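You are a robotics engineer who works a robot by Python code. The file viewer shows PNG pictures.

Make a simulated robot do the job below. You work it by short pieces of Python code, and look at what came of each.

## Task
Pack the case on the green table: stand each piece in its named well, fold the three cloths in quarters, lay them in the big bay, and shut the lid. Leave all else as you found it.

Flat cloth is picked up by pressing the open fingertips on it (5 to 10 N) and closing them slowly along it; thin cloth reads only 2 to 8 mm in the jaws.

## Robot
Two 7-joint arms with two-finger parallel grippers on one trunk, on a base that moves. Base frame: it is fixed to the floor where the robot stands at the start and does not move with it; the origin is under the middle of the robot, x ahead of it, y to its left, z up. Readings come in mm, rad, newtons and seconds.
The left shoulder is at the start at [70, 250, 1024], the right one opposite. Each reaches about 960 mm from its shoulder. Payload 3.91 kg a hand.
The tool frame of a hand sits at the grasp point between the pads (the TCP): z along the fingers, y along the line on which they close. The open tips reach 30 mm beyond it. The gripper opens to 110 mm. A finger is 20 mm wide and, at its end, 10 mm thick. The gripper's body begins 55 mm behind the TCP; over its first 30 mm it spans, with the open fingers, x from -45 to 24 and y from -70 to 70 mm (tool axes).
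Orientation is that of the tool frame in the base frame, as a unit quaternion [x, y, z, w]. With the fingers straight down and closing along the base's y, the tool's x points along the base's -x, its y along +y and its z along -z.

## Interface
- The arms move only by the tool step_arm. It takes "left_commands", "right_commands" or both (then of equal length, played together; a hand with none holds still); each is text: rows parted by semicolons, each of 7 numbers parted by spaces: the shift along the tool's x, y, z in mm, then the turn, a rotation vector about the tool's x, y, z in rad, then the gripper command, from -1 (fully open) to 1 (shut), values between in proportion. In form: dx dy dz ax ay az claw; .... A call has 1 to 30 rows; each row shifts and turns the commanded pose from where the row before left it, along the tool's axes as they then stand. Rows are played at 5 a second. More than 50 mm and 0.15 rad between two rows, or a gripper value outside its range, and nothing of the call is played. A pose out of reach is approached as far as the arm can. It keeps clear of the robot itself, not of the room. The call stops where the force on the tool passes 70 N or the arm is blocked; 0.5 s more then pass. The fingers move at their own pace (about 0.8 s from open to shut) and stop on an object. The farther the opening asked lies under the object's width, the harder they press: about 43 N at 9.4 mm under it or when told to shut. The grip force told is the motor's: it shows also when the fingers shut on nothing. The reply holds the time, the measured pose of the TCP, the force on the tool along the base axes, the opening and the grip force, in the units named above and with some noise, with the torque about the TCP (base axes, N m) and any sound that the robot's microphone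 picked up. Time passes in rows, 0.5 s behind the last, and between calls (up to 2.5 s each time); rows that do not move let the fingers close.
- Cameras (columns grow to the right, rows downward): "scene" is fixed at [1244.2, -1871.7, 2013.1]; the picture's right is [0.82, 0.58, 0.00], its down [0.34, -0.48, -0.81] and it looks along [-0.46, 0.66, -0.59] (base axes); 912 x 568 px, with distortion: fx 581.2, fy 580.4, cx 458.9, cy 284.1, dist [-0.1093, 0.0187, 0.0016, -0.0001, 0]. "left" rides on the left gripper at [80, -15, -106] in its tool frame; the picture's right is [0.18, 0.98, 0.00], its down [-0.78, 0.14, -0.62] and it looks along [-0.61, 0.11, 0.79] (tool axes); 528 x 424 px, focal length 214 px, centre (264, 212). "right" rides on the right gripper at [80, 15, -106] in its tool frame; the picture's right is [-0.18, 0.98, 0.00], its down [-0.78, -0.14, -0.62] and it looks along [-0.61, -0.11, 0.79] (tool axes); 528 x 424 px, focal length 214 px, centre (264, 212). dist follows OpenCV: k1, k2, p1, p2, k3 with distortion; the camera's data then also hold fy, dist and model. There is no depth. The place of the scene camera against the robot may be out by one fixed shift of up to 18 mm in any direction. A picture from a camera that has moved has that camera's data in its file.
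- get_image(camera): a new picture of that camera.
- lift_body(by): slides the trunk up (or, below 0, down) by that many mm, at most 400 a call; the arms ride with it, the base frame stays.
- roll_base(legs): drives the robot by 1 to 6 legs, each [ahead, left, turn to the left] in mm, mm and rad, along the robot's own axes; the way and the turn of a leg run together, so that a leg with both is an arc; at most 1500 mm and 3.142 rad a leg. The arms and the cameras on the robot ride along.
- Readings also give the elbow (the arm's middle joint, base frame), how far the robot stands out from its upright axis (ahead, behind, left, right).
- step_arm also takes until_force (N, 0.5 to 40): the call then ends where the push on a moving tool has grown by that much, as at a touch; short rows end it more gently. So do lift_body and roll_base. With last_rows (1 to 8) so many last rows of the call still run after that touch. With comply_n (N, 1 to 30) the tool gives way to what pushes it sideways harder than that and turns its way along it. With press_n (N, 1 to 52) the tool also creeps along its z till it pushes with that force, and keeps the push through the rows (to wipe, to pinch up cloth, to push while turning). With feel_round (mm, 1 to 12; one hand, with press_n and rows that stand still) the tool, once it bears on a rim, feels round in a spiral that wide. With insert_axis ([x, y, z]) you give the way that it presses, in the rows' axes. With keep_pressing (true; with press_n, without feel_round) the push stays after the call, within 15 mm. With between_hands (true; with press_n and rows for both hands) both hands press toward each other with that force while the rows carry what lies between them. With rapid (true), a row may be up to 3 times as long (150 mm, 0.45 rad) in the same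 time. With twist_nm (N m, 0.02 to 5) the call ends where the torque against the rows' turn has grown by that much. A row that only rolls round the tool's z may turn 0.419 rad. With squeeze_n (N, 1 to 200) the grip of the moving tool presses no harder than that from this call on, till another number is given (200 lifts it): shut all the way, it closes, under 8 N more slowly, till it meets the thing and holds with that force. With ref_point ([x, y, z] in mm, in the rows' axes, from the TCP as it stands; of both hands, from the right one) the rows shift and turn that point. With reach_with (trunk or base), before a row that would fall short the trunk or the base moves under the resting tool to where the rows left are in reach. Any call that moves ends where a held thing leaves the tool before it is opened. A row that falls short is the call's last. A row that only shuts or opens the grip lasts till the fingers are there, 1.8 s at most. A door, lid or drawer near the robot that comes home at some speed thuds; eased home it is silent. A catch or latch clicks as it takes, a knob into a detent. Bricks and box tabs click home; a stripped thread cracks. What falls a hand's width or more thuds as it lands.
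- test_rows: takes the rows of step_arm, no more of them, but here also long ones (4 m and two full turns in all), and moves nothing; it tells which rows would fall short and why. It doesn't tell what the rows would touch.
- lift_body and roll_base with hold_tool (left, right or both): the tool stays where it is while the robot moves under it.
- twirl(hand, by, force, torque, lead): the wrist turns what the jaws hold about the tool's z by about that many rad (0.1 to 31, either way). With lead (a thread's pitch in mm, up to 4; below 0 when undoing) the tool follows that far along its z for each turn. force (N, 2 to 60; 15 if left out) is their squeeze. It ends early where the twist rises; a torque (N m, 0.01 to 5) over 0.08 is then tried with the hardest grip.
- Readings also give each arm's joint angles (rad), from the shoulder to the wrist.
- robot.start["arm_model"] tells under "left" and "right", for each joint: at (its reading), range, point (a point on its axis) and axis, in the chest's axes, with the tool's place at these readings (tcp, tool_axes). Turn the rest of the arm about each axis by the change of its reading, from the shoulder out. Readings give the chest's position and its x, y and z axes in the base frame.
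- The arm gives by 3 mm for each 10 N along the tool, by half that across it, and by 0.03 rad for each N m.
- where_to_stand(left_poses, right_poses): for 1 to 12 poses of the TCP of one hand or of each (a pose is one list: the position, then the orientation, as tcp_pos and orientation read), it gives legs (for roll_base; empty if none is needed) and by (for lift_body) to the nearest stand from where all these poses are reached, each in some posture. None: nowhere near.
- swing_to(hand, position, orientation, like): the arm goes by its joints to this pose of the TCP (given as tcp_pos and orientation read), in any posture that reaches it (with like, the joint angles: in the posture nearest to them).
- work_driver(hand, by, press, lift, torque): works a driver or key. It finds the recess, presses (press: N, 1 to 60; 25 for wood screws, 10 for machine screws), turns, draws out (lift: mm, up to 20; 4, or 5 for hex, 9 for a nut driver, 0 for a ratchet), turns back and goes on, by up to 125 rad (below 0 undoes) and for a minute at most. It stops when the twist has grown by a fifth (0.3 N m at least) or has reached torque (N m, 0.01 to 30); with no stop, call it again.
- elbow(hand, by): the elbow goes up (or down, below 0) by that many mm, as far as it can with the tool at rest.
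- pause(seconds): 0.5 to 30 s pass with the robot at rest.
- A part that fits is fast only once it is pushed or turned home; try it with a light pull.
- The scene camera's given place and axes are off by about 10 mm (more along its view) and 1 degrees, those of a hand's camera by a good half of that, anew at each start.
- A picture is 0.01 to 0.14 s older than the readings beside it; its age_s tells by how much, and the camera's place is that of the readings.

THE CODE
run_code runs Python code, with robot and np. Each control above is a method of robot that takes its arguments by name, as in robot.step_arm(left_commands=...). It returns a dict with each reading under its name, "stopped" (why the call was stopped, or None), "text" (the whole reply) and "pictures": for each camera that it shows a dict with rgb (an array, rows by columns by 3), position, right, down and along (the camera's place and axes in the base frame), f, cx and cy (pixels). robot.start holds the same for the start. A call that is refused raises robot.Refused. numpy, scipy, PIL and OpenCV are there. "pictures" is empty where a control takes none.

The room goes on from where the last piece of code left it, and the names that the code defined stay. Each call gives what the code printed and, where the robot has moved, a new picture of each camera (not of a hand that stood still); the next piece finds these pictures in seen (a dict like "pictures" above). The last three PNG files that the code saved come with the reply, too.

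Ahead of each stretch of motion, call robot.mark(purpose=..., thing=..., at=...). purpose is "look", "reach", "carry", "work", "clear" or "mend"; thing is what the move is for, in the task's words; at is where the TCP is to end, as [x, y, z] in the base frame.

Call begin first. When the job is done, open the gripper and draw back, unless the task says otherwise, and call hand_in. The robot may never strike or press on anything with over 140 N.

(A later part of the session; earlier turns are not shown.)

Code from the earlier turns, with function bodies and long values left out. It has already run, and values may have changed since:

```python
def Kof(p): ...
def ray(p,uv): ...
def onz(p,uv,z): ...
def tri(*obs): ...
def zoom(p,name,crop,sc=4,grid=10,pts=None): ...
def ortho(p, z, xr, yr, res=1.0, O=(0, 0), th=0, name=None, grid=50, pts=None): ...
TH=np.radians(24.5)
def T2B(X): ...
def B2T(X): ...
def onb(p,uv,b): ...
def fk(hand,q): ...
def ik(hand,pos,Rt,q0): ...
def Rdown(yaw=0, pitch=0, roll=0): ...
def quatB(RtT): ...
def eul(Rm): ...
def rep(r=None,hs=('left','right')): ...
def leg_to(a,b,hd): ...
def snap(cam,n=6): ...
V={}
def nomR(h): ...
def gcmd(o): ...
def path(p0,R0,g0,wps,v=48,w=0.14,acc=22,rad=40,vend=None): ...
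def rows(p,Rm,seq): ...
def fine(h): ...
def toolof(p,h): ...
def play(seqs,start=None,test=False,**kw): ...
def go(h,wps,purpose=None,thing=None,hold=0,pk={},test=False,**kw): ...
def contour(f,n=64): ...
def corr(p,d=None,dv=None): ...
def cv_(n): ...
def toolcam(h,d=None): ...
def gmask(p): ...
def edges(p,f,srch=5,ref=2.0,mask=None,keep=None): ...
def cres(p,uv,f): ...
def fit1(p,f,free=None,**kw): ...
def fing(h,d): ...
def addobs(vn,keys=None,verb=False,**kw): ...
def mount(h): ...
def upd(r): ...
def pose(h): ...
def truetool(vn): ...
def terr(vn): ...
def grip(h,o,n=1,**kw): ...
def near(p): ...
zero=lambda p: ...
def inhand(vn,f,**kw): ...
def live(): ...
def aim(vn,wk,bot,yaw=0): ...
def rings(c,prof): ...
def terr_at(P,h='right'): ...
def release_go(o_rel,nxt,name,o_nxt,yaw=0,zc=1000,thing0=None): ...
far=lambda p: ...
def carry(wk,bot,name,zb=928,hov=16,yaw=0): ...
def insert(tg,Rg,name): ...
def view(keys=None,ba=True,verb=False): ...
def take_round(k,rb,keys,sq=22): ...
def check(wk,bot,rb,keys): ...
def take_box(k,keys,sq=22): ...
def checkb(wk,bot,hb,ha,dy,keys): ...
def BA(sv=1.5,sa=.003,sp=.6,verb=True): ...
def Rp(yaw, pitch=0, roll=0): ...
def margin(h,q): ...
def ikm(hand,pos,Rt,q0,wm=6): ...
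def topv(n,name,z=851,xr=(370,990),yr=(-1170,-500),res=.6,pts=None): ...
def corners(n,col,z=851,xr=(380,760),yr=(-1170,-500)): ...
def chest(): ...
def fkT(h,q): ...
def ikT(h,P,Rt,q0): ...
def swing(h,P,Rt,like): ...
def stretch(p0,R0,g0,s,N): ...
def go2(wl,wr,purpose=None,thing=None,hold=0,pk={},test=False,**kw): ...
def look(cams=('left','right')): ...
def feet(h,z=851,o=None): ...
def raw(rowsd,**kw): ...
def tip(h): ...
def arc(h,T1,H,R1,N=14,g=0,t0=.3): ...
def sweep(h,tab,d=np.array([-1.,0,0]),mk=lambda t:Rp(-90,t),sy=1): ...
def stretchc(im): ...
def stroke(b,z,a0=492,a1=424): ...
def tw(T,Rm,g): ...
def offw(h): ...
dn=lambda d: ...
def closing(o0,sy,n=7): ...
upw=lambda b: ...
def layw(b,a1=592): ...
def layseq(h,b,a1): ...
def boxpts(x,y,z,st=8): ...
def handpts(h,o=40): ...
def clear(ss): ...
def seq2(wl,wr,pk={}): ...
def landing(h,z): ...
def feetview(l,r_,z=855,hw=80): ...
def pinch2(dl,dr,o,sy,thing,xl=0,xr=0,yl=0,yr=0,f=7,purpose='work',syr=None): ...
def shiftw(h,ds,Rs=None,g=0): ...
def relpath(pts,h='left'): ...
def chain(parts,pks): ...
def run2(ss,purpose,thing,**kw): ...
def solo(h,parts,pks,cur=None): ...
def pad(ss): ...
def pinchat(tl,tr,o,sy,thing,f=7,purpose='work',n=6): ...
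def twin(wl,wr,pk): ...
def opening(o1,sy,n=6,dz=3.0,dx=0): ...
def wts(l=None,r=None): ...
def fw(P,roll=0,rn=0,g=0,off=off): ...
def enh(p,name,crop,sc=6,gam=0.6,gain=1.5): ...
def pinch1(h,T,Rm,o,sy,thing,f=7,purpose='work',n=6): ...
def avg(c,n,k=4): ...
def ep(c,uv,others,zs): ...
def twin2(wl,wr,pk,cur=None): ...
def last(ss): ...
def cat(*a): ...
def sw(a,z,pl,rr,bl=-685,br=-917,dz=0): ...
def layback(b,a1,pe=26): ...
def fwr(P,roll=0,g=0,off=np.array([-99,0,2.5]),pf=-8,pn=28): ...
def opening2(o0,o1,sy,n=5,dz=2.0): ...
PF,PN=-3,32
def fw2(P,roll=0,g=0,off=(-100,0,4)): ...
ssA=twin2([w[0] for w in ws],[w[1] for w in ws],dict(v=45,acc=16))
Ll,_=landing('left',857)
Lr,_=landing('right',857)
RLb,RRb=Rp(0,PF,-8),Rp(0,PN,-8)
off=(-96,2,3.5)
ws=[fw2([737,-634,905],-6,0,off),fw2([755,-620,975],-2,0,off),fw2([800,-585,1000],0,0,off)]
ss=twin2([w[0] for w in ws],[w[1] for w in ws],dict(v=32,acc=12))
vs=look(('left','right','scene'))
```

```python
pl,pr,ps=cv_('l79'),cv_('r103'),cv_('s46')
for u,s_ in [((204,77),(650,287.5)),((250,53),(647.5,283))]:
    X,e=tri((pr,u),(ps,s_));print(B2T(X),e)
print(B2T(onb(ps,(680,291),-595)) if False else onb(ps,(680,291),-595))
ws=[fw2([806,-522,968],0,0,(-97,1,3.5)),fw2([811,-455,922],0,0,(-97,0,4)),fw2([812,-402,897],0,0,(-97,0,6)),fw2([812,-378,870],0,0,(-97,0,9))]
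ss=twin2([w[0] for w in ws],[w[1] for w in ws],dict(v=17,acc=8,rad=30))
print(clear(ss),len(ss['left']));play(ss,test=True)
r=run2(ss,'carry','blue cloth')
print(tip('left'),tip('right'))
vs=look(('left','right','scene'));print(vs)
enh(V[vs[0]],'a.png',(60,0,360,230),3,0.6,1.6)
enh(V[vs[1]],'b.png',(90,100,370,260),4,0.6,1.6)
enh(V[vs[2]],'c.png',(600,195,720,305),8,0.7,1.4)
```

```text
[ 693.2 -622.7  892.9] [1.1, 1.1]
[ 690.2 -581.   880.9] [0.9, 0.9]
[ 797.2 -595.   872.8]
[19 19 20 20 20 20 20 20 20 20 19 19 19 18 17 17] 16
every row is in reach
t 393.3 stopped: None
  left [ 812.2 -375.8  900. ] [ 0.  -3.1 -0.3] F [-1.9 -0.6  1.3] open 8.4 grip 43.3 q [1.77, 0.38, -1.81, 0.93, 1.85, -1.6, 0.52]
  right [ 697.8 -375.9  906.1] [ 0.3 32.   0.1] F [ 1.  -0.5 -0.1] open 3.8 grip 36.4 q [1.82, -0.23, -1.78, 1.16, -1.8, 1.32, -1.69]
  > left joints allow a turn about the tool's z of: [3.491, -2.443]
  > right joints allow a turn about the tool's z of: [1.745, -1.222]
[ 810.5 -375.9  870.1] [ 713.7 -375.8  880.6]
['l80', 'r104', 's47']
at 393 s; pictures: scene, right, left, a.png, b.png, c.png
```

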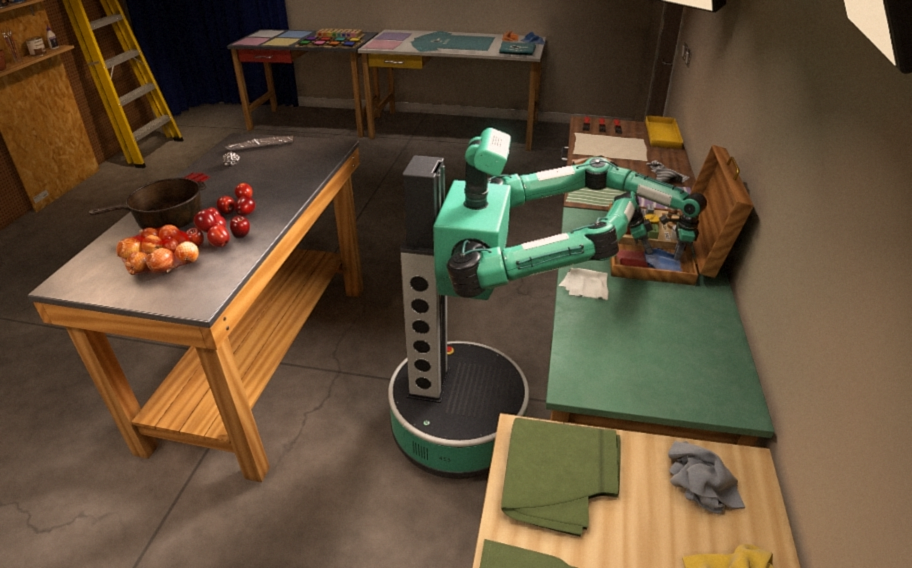

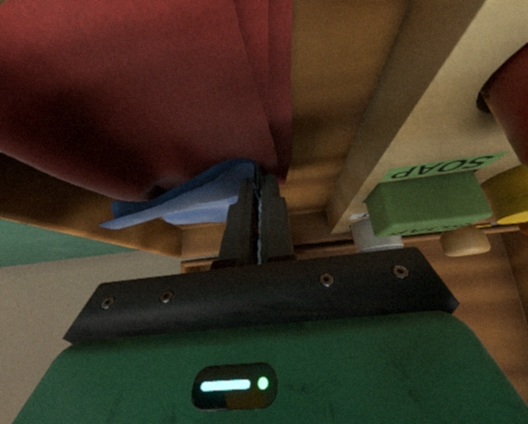

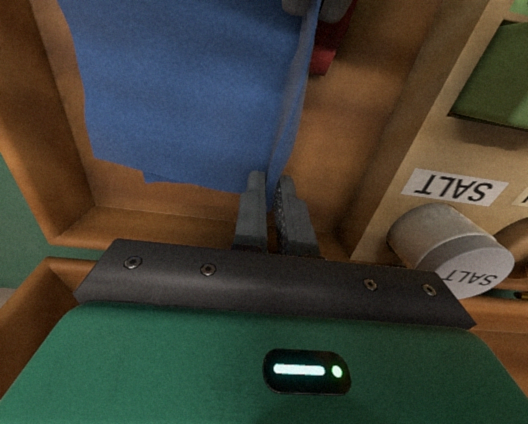

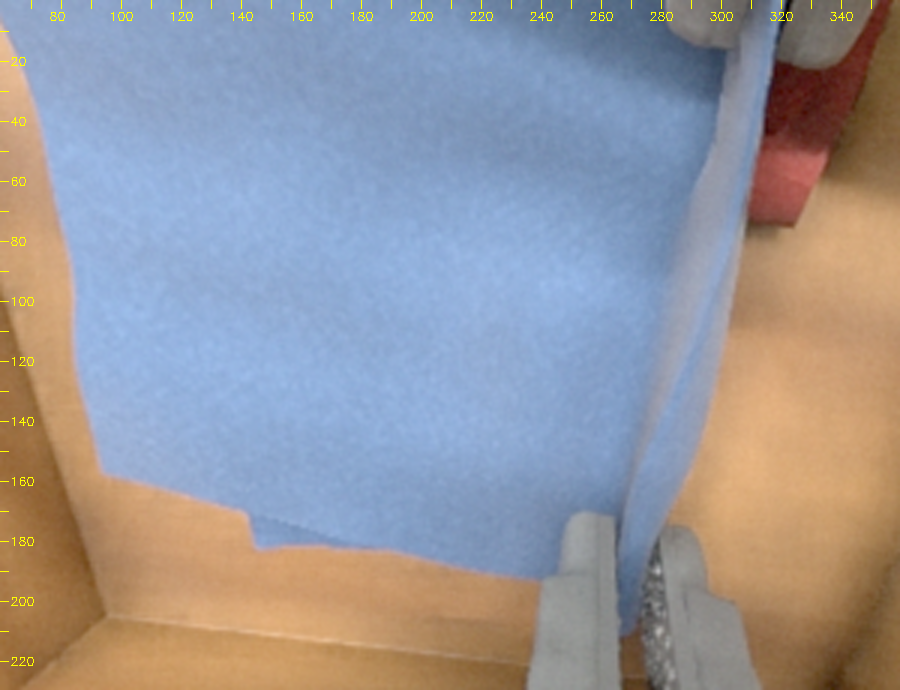

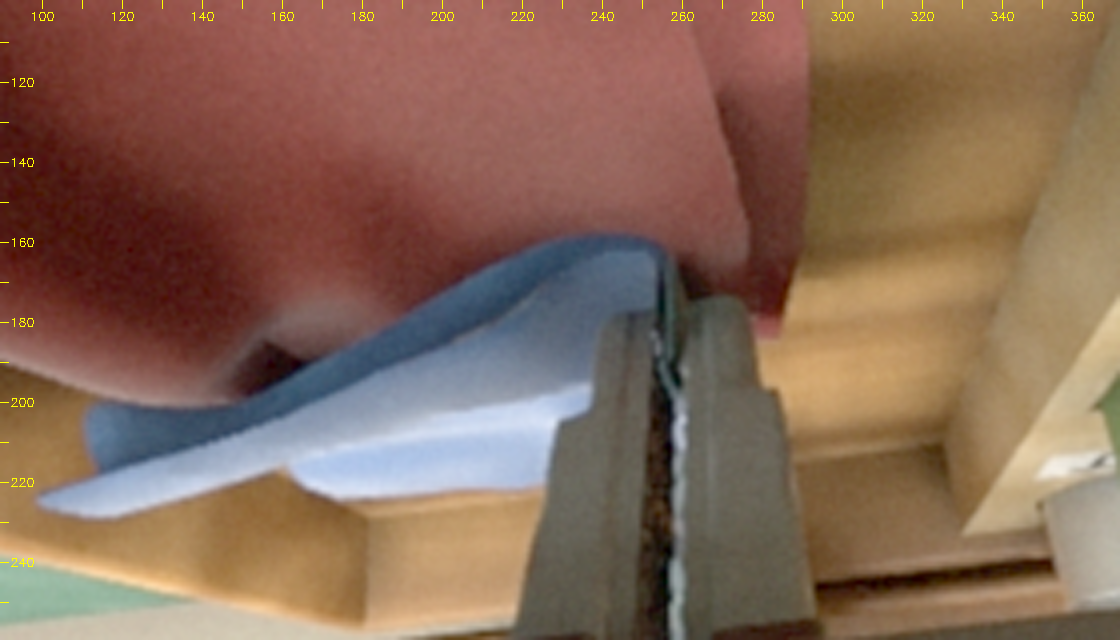

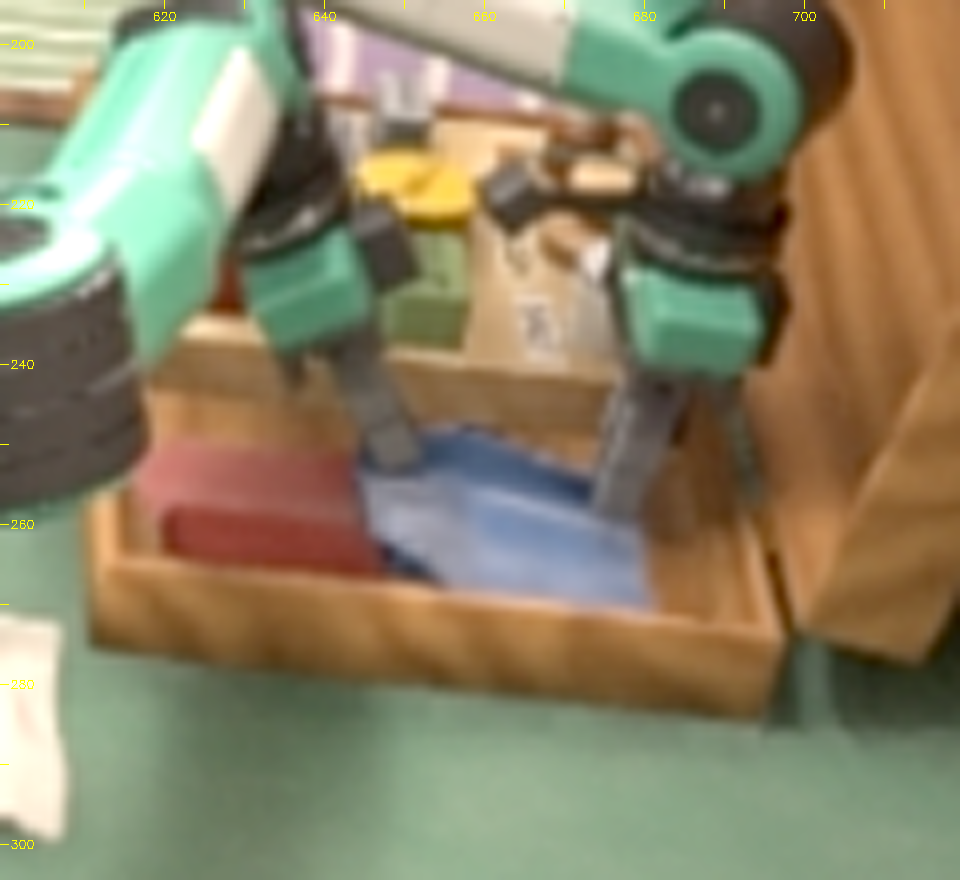

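```python
pl,pr,ps=cv_('l80'),cv_('r104'),cv_('s47')
for u,z in [((94,157),866),((145,182),859),((142,170),862)]: print(u,B2T(onz(pl,u,z)))
X,e=tri((pl,(94,157)),(pr,(173,224)));print(B2T(X),e)
for u in [(99,225),(111,203)]:
    for z in (880,890,900): print(u,z,B2T(onz(pr,u,z)))
X,e=tri((pr,(99,225)),(ps,(645,262)));print(B2T(X),e)
p=dict(pl);p['rgb']=np.clip(((pl['rgb']/255.)*1.6)**0.7*255,0,255).astype(np.uint8)
ortho(p,864,(690,870),(-530,-330),0.22,th=TH,name='a.png',grid=20)
```

```text
(94, 157) [ 810.1 -493.5  866. ]
(145, 182) [ 827.9 -466.6  859. ]
(142, 170) [ 816.7 -465.8  862. ]
[ 811.7 -497.5  862.4] [1.2, 1.2]
(99, 225) 880 [ 740.3 -527.6  880. ]
(99, 225) 890 [ 716.4 -502.9  890. ]
(99, 225) 900 [ 692.5 -478.2  900. ]
(111, 203) 880 [ 703.1 -482.5  880. ]
(111, 203) 890 [ 684.6 -464.4  890. ]
(111, 203) 900 [ 666.2 -446.3  900. ]
[ 687.4 -476.4  898.7] [3.5, 3.5]
at 393 s; pictures: a.png
```

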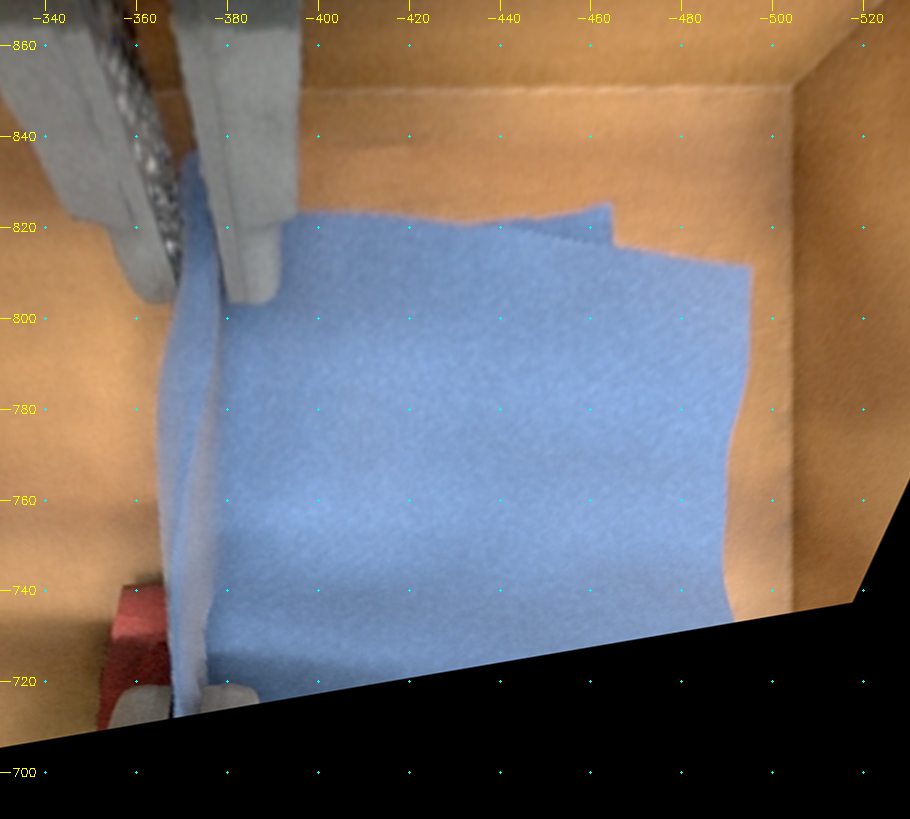

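```python
robot.mark(purpose='clear',thing='blue cloth',at=[float(x) for x in T2B([700,-420,1010])])
o=(-97,0,10)
s0={'left':[],'right':[]}
for db,g in ((3,12),(7,22),(10,30),(10,30)):
    w=fw2([810.5,-376+db,869],0,g,o);s0['left'].append(w[0]);s0['right'].append(w[1])
ws=[fw2([809,-364,905],0,30,o),fw2([800,-385,960],0,34,(-99,0,6)),fw2([765,-430,995],0,36,(-100,0,4))]
s1=twin2([w[0] for w in ws],[w[1] for w in ws],dict(v=36,acc=12),cur=last(s0))
ss=cat(s0,s1);print(clear(ss))
r=run2(ss,'clear','blue cloth')
vs=look(('left','right','scene'));print(vs)
for i,n in enumerate(vs[:2]):
    p=cv_(n);p['rgb']=np.clip(((p['rgb']/255.)*1.4)**0.75*255,0,255).astype(np.uint8)
    ortho(p,868,(560,880),(-560,-280),0.35,th=TH,name='ab'[i]+'.png')
enh(V[vs[2]],'c.png',(550,220,720,320),6,0.8,1.2)
```

```text
[16 16 16 16 16 16 18 20 21 22 22]
t 396.9 stopped: None
  left [ 767.5 -433.1 1025.1] [-0.  -3.   0.2] F [-0.7  0.2  0.4] open 34.4 grip 0.1 q [1.94, 0.35, -1.73, 1.03, 1.91, -1.76, 0.68]
  right [ 649.2 -431.8 1024.4] [-0.1 31.8  0.3] F [-0.  -0.3  0.1] open 36.9 grip 0.2 q [2.01, -0.06, -1.65, 1.41, -1.68, 1.47, -1.66]
  > left joints allow a turn about the tool's z of: [3.665, -2.443]
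  > right joints allow a turn about the tool's z of: [1.571, -1.222]
['l81', 'r105', 's48']
at 397 s; pictures: scene, right, left, a.png, b.png, c.png
```

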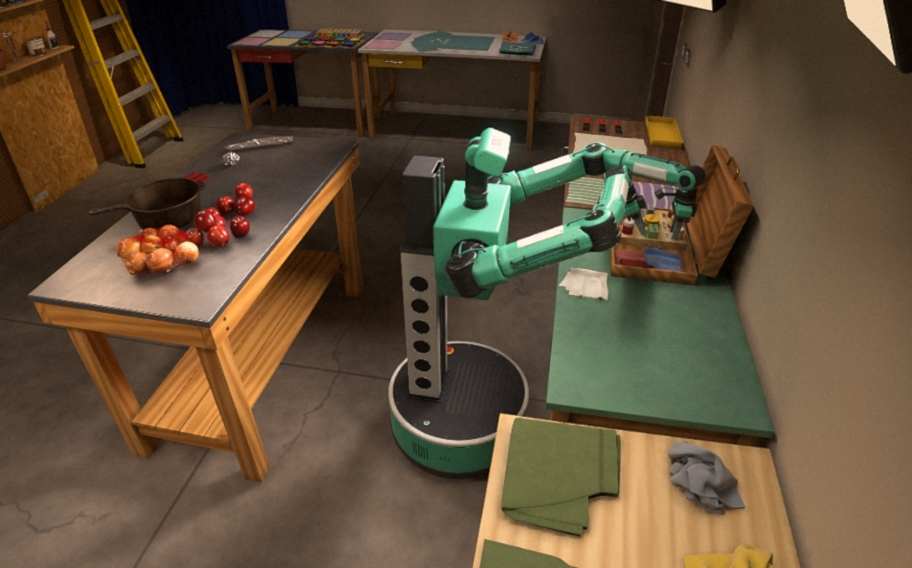

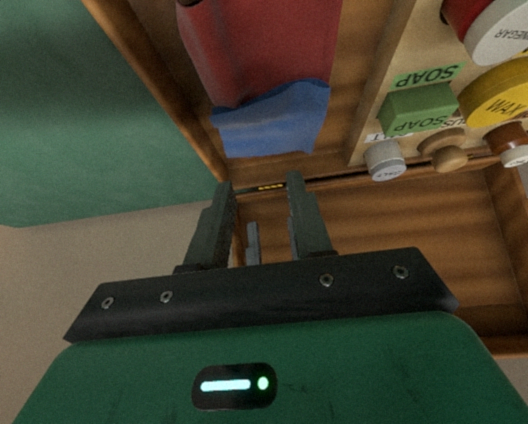

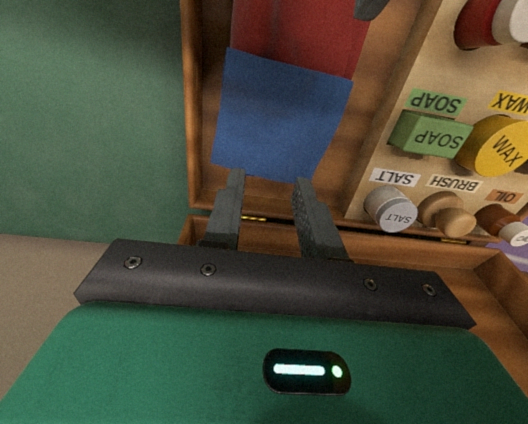

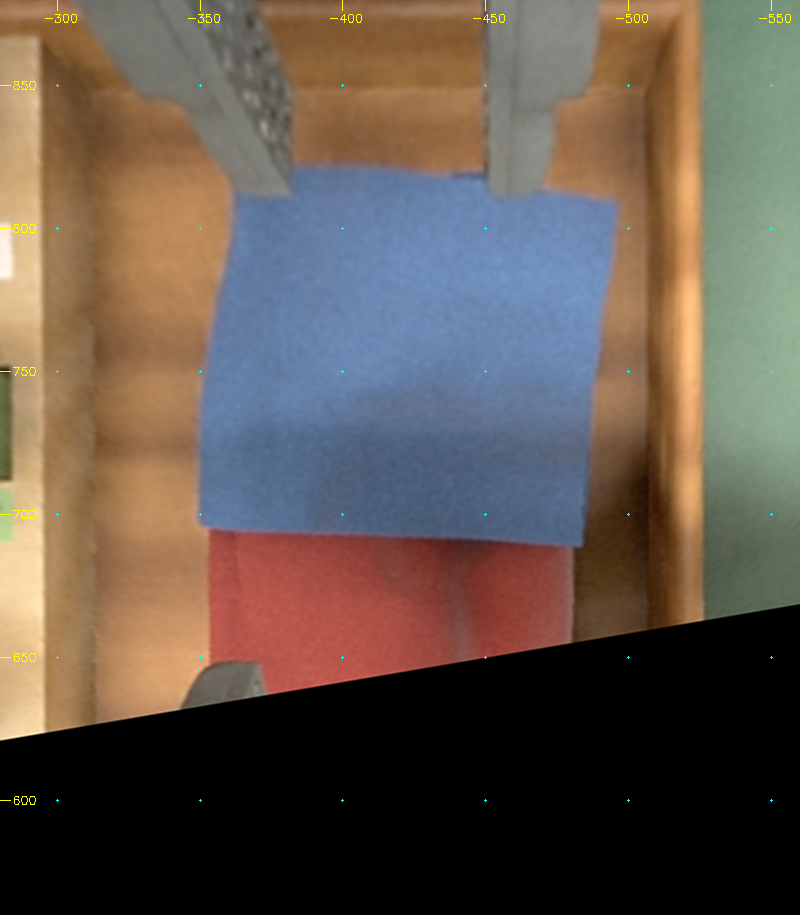

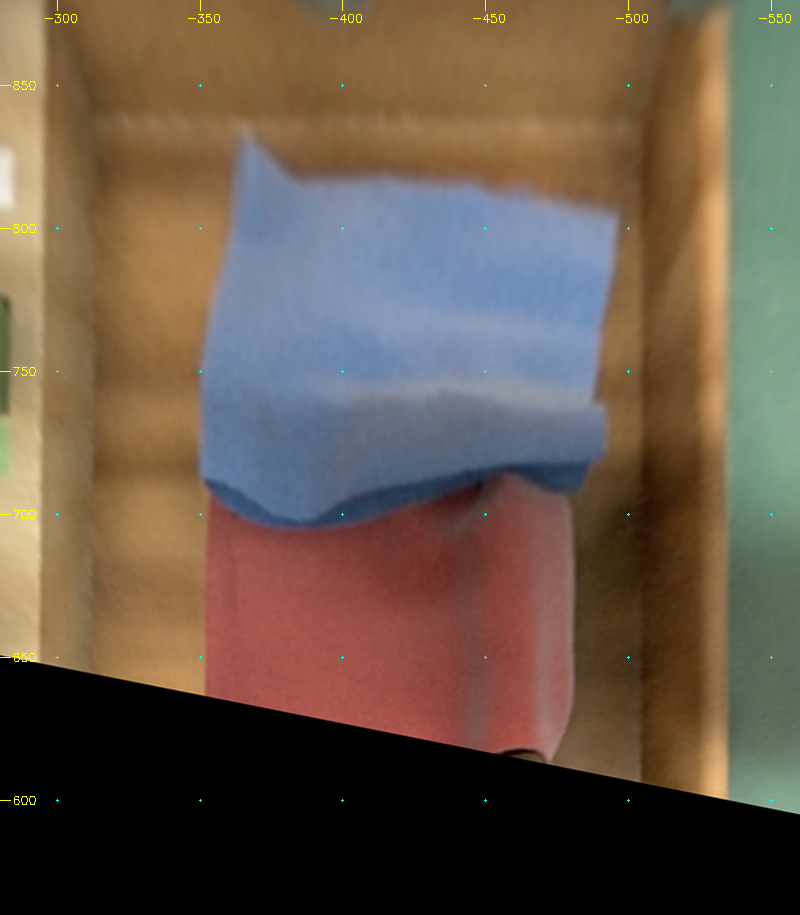

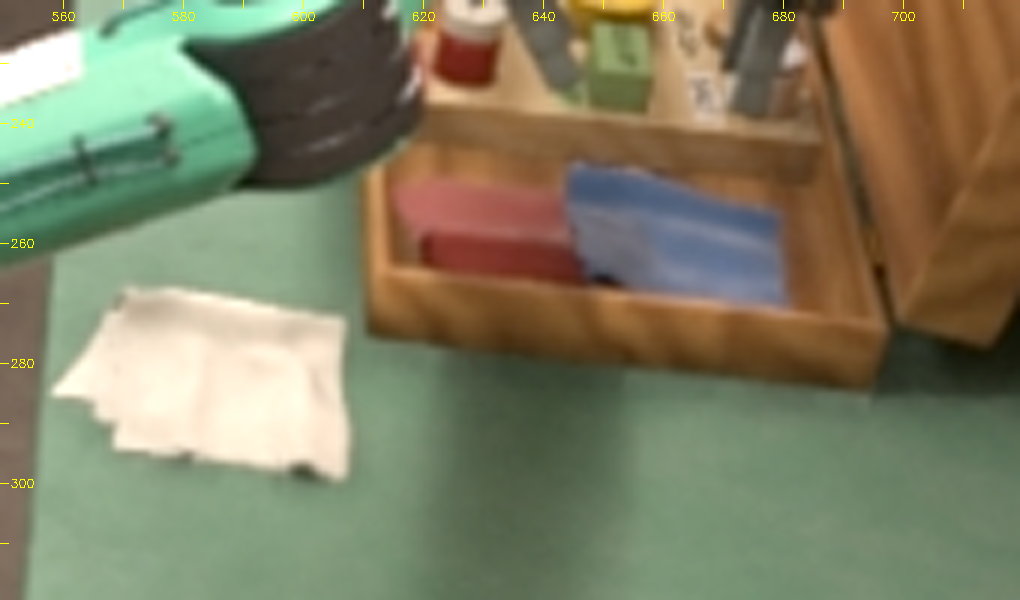

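```python
ws=[fw2([640,-500,990],-3,36,(-100,0,4)),fw2([546,-527,935],-8,36,(-100,0,4))]
ss=twin2([w[0] for w in ws],[w[1] for w in ws],dict(v=48,acc=18,rad=60))
print(clear(ss));play(ss,test=True)
r=run2(ss,'reach','white cloth')
vs=look(('left','right','scene'));print(vs)
Ll,_=landing('left',857);Lr,_=landing('right',857)
for i,n in enumerate(vs[:2]):
    ortho(cv_(n),860,(380,590),(-680,-470),0.25,th=TH,name='ab'[i]+'.png',grid=20,pts=np.r_[Ll,Lr])
```

```text
[23 23 22 22 22 22 22 22]
every row is in reach
t 399.0 stopped: None
  left [ 547.6 -521.8  963.5] [-0.3 -3.  -8.1] F [-1.   0.3  0. ] open 34.4 grip 0.1 q [1.94, 0.56, -1.67, 1.9, 1.98, -1.44, 1.3]
  right [ 429.8 -522.6  963.4] [ 5.  31.9 -9.6] F [-0.3 -0.3  0. ] open 36.9 grip 0.2 q [2.1, 0.02, -1.62, 2.12, -1.57, 1.65, -1.1]
  > left joints allow a turn about the tool's z of: [4.363, -2.269]
  > right joints allow a turn about the tool's z of: [4.014, -1.745]
['l82', 'r106', 's49']
at 399 s; pictures: scene, right, left, a.png, b.png
```

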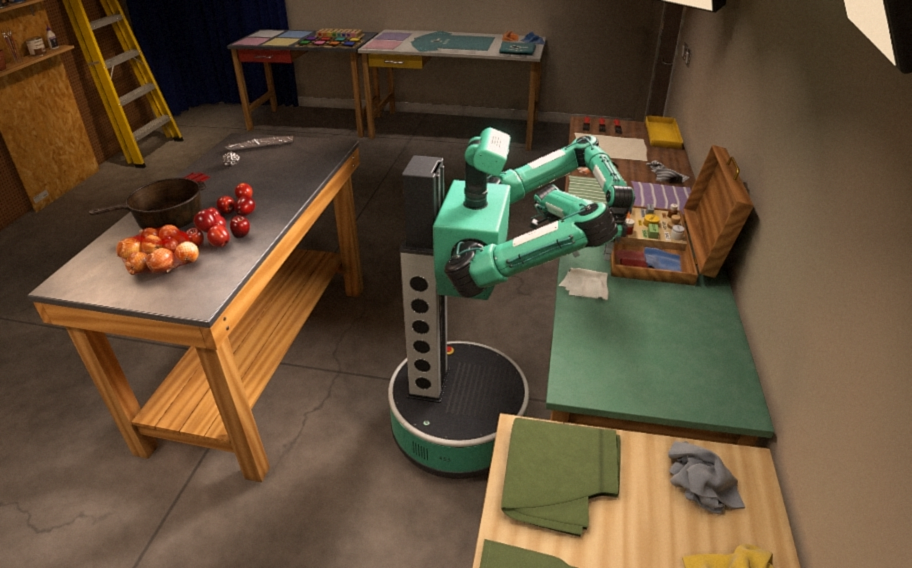

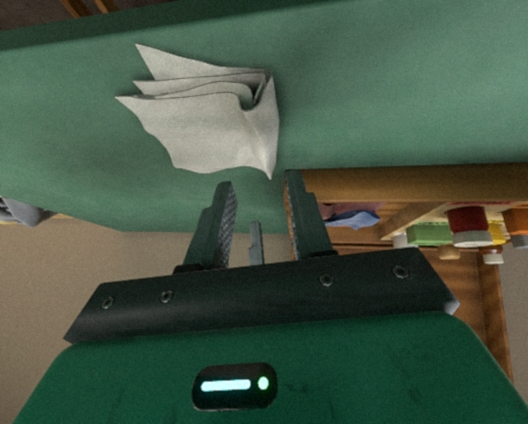

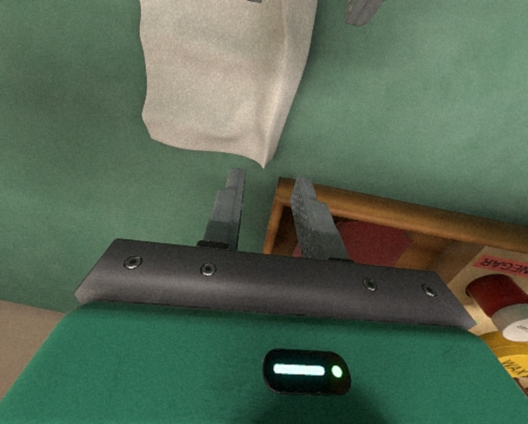

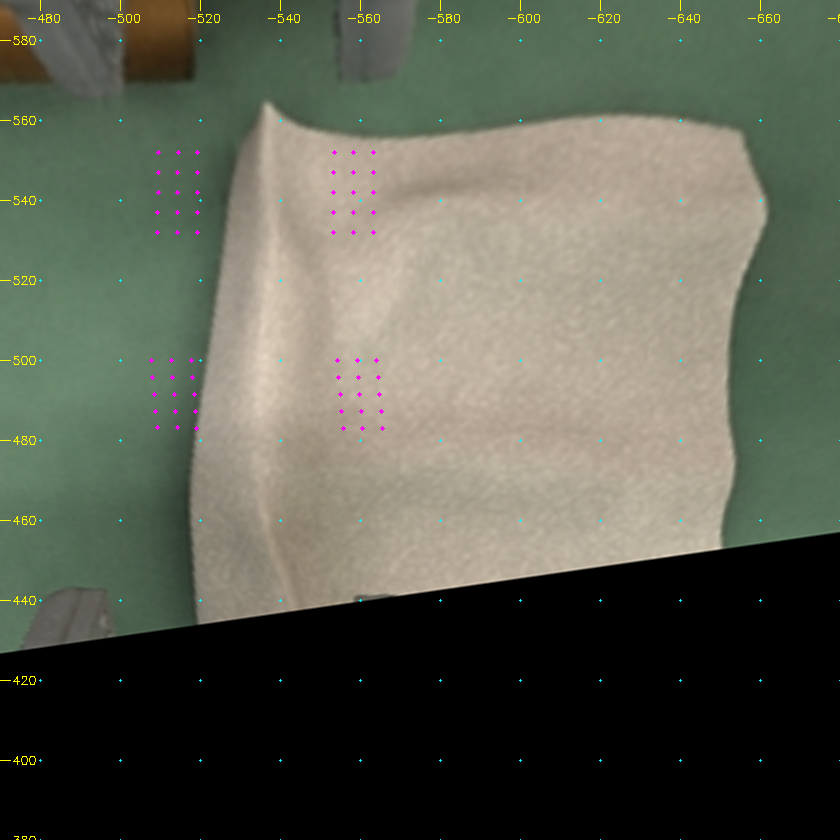

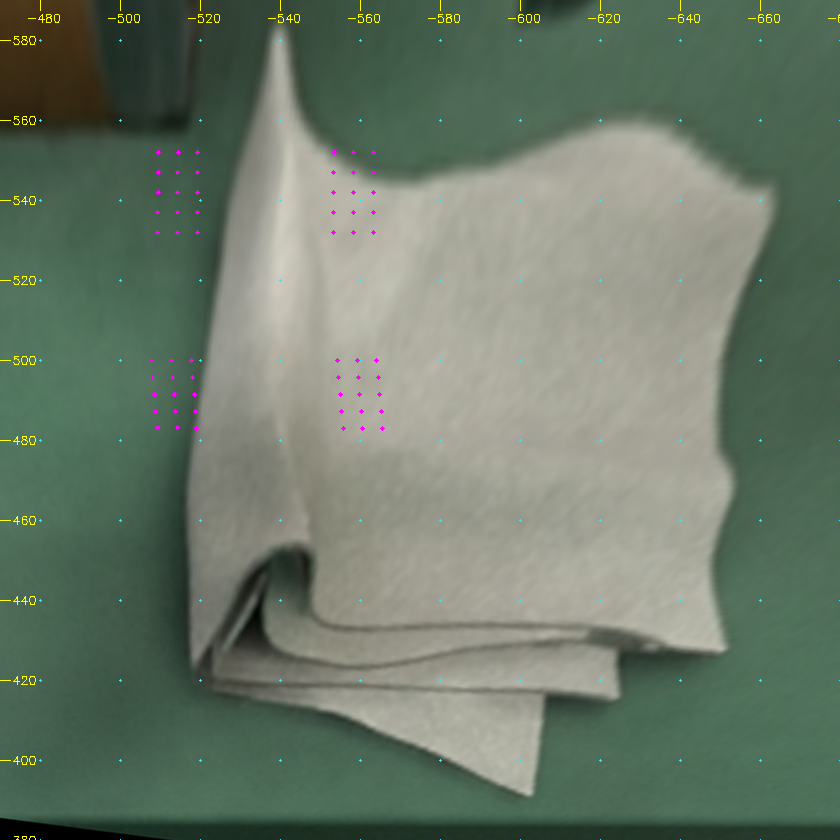

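```python
enh(V['r106'],'a.png',(105,35,295,190),6,0.9,1.3)
enh(V['r106'],'b.png',(225,55,290,125),14,0.8,1.4)
pl,pr,ps=cv_('l82'),cv_('r106'),cv_('s49')
X,e=tri((pl,(264,168)),(pr,(270,179)));print('far apex',B2T(X),e)
X,e=tri((pl,(152,138)),(pr,(173,170)));print('far corner',B2T(X),e)
```

```text
far apex [ 559.1 -535.4  872.5] [0.6, 0.6]
far corner [ 557.7 -667.1  853.2] [8.5, 8.5]
at 399 s; pictures: a.png, b.png
```

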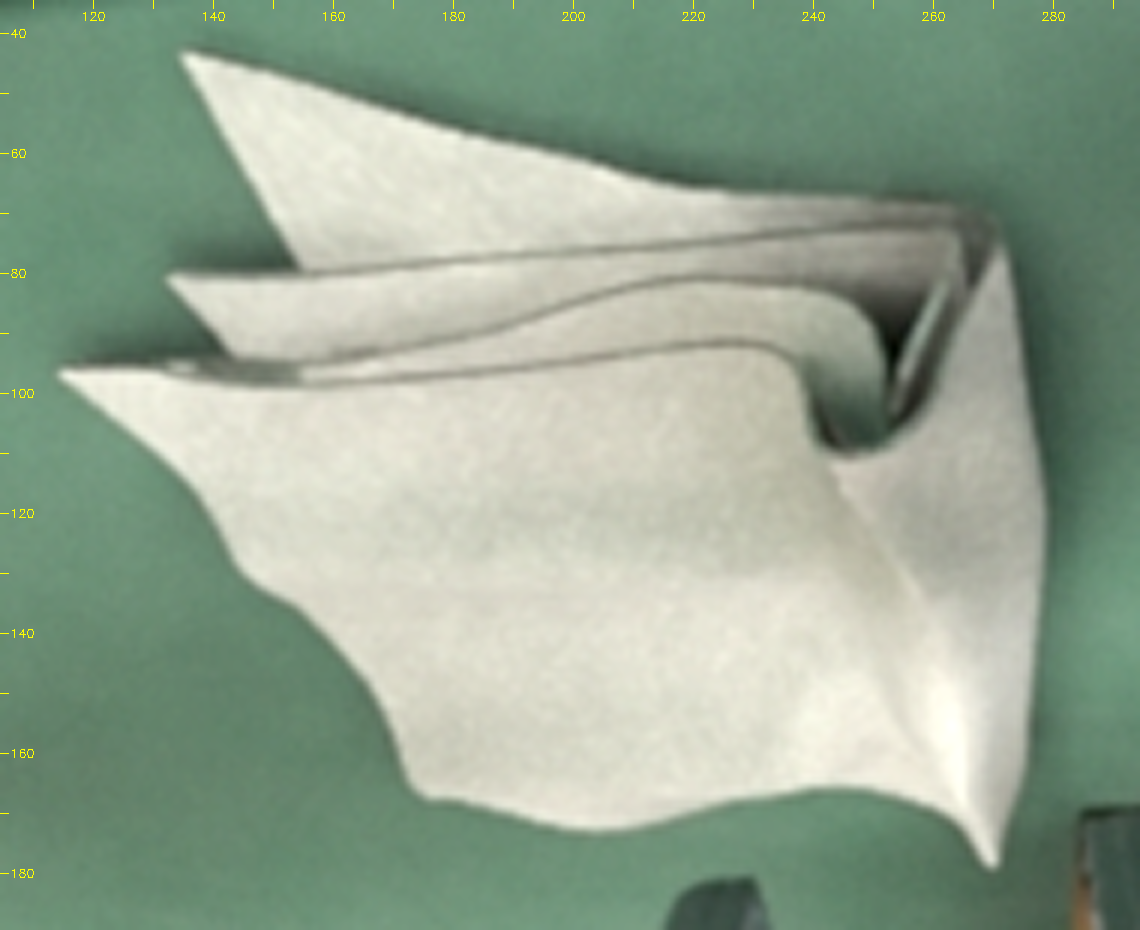

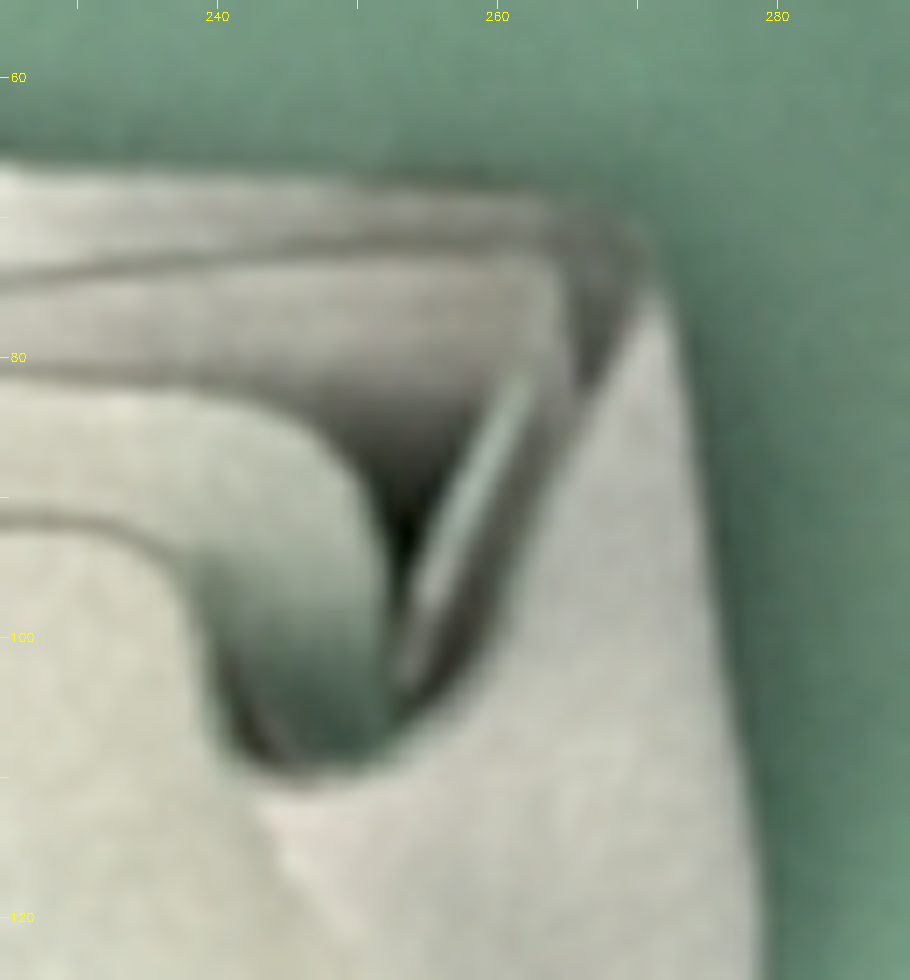

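```python
def ona(p,uv,a):
    d=B2T(ray(p,uv));o=B2T(p['position']);return o+d*(a-o[0])/d[0]
for nm,u in [('apex',(247,110)),('inner apex',(252,106)),('right foot',(233,92)),('left foot',(271,74)),('inner r foot',(245,84))]:
    print(nm,[np.round(ona(pr,u,a),0).tolist() for a in (422,426,430,434)])
for nm,u,z in [('low',(135,43),852),('3rd',(132,80),855),('top',(114,96),860),('2nd',(130,96),858)]: print(nm,B2T(onz(pr,u,z)))
enh(V['l82'],'a.png',(220,0,330,180),6,0.9,1.3)
q=avg('scene','s49',8);enh(q,'b.png',(552,258,616,306),15,1.6,1.05)
```

```text
apex [[422.0, -534.0, 891.0], [426.0, -535.0, 887.0], [430.0, -536.0, 883.0], [434.0, -537.0, 879.0]]
inner apex [[422.0, -530.0, 888.0], [426.0, -531.0, 884.0], [430.0, -533.0, 880.0], [434.0, -534.0, 876.0]]
right foot [[422.0, -545.0, 874.0], [426.0, -547.0, 869.0], [430.0, -548.0, 864.0], [434.0, -550.0, 860.0]]
left foot [[422.0, -518.0, 860.0], [426.0, -519.0, 855.0], [430.0, -520.0, 850.0], [434.0, -520.0, 845.0]]
inner r foot [[422.0, -537.0, 867.0], [426.0, -538.0, 862.0], [430.0, -540.0, 858.0], [434.0, -541.0, 853.0]]
low [ 395.4 -608.2  852. ]
3rd [ 418.6 -628.6  855. ]
top [ 426.7 -650.9  860. ]
2nd [ 429.9 -639.   858. ]
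at 399 s; pictures: a.png, b.png
```

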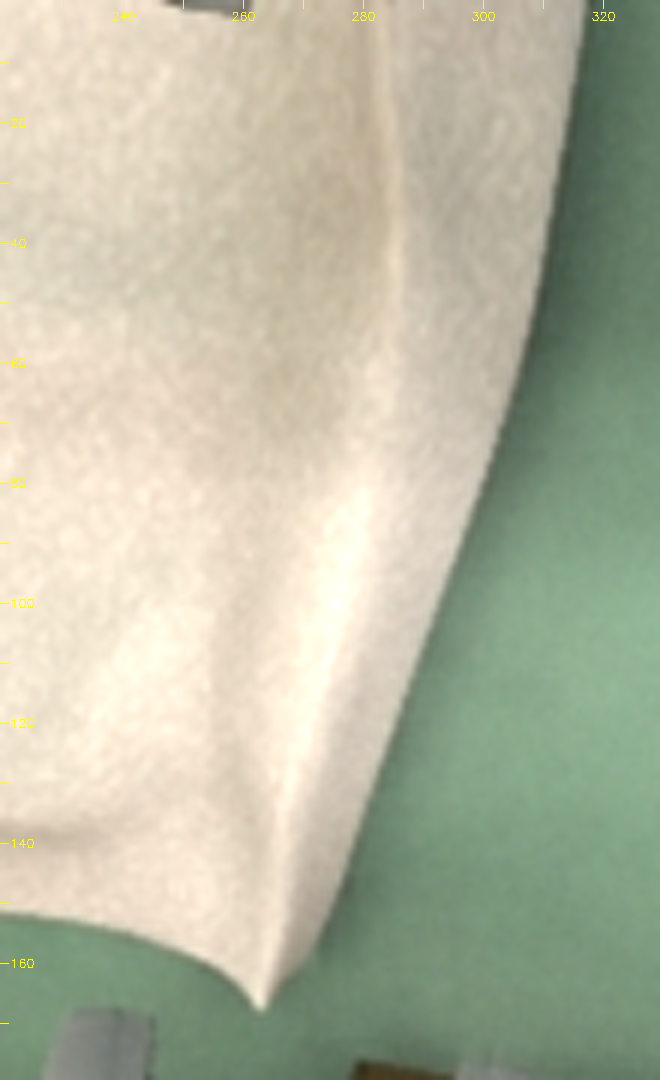

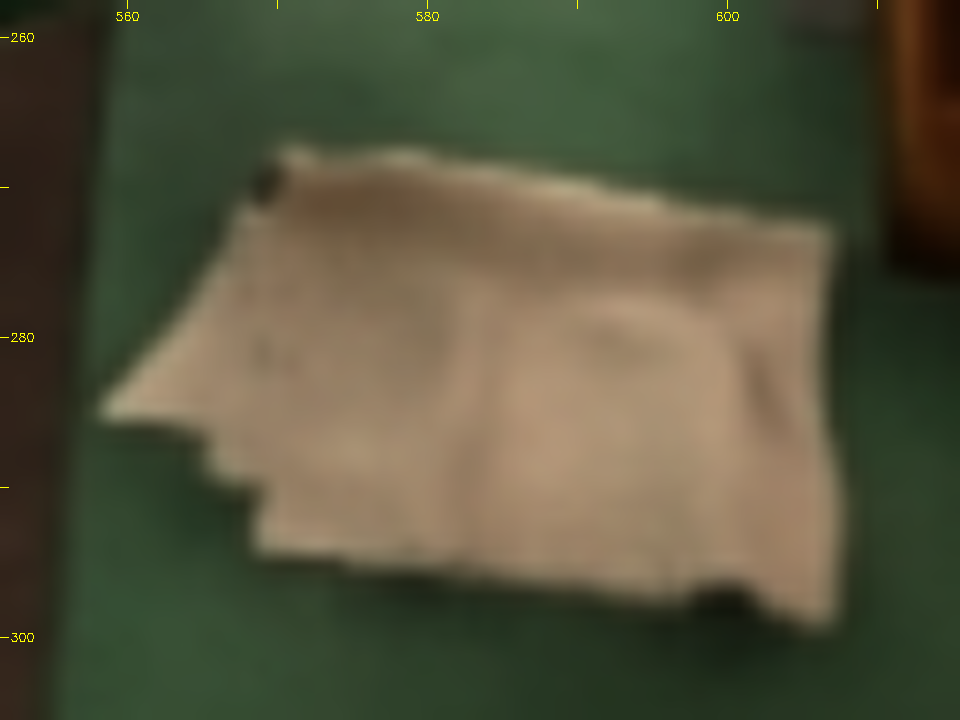

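```python
o=(-97,-1,8)
ws=[fw2([545,-535,890],-1,36,o),fw2([545,-536.5,863],0,36,o)]
s1=twin2([w[0] for w in ws],[w[1] for w in ws],dict(v=30,acc=12,vend=5))
s2={'left':[],'right':[]}
for db,g in ((0,36),(-1.5,22),(-3,8),(-3,0),(-3,0)):
    w=fw2([545,-536.5+db,863],0,g,o);s2['left'].append(w[0]);s2['right'].append(w[1])
ss=cat(s1,s2);print(clear(ss))
r=run2(ss,'reach','white cloth')
print(tip('left'),tip('right'))
vs=look(('left','right'));print(vs)
enh(V[vs[0]],'a.png',(110,0,370,240),4,0.9,1.3)
enh(V[vs[1]],'b.png',(40,70,320,240),4,0.8,1.4)
```

```text
[21 19 17 17 17 17 17 17 17 17]
t 401.1 stopped: None
  left [ 547.2 -539.9  893.1] [ 0.1 -3.1  0. ] F [-1.3 -0.5  0.5] open 3.6 grip 32.4 q [1.89, 0.45, -1.78, 1.89, 1.88, -1.43, 1.38]
  right [ 432.3 -540.1  897.3] [-0.2 31.6 -0.3] F [ 0.  -0.1  0. ] open 3.4 grip 42.9 q [1.99, 0.08, -1.74, 2.24, -1.78, 1.52, -0.95]
  > left joints allow a turn about the tool's z of: [4.363, -2.094]
  > right joints allow a turn about the tool's z of: [4.014, -2.094]
[ 545.6 -539.9  863.2] [ 448.  -540.3  871.7]
['l83', 'r107']
at 401 s; pictures: scene, right, left, a.png, b.png
```

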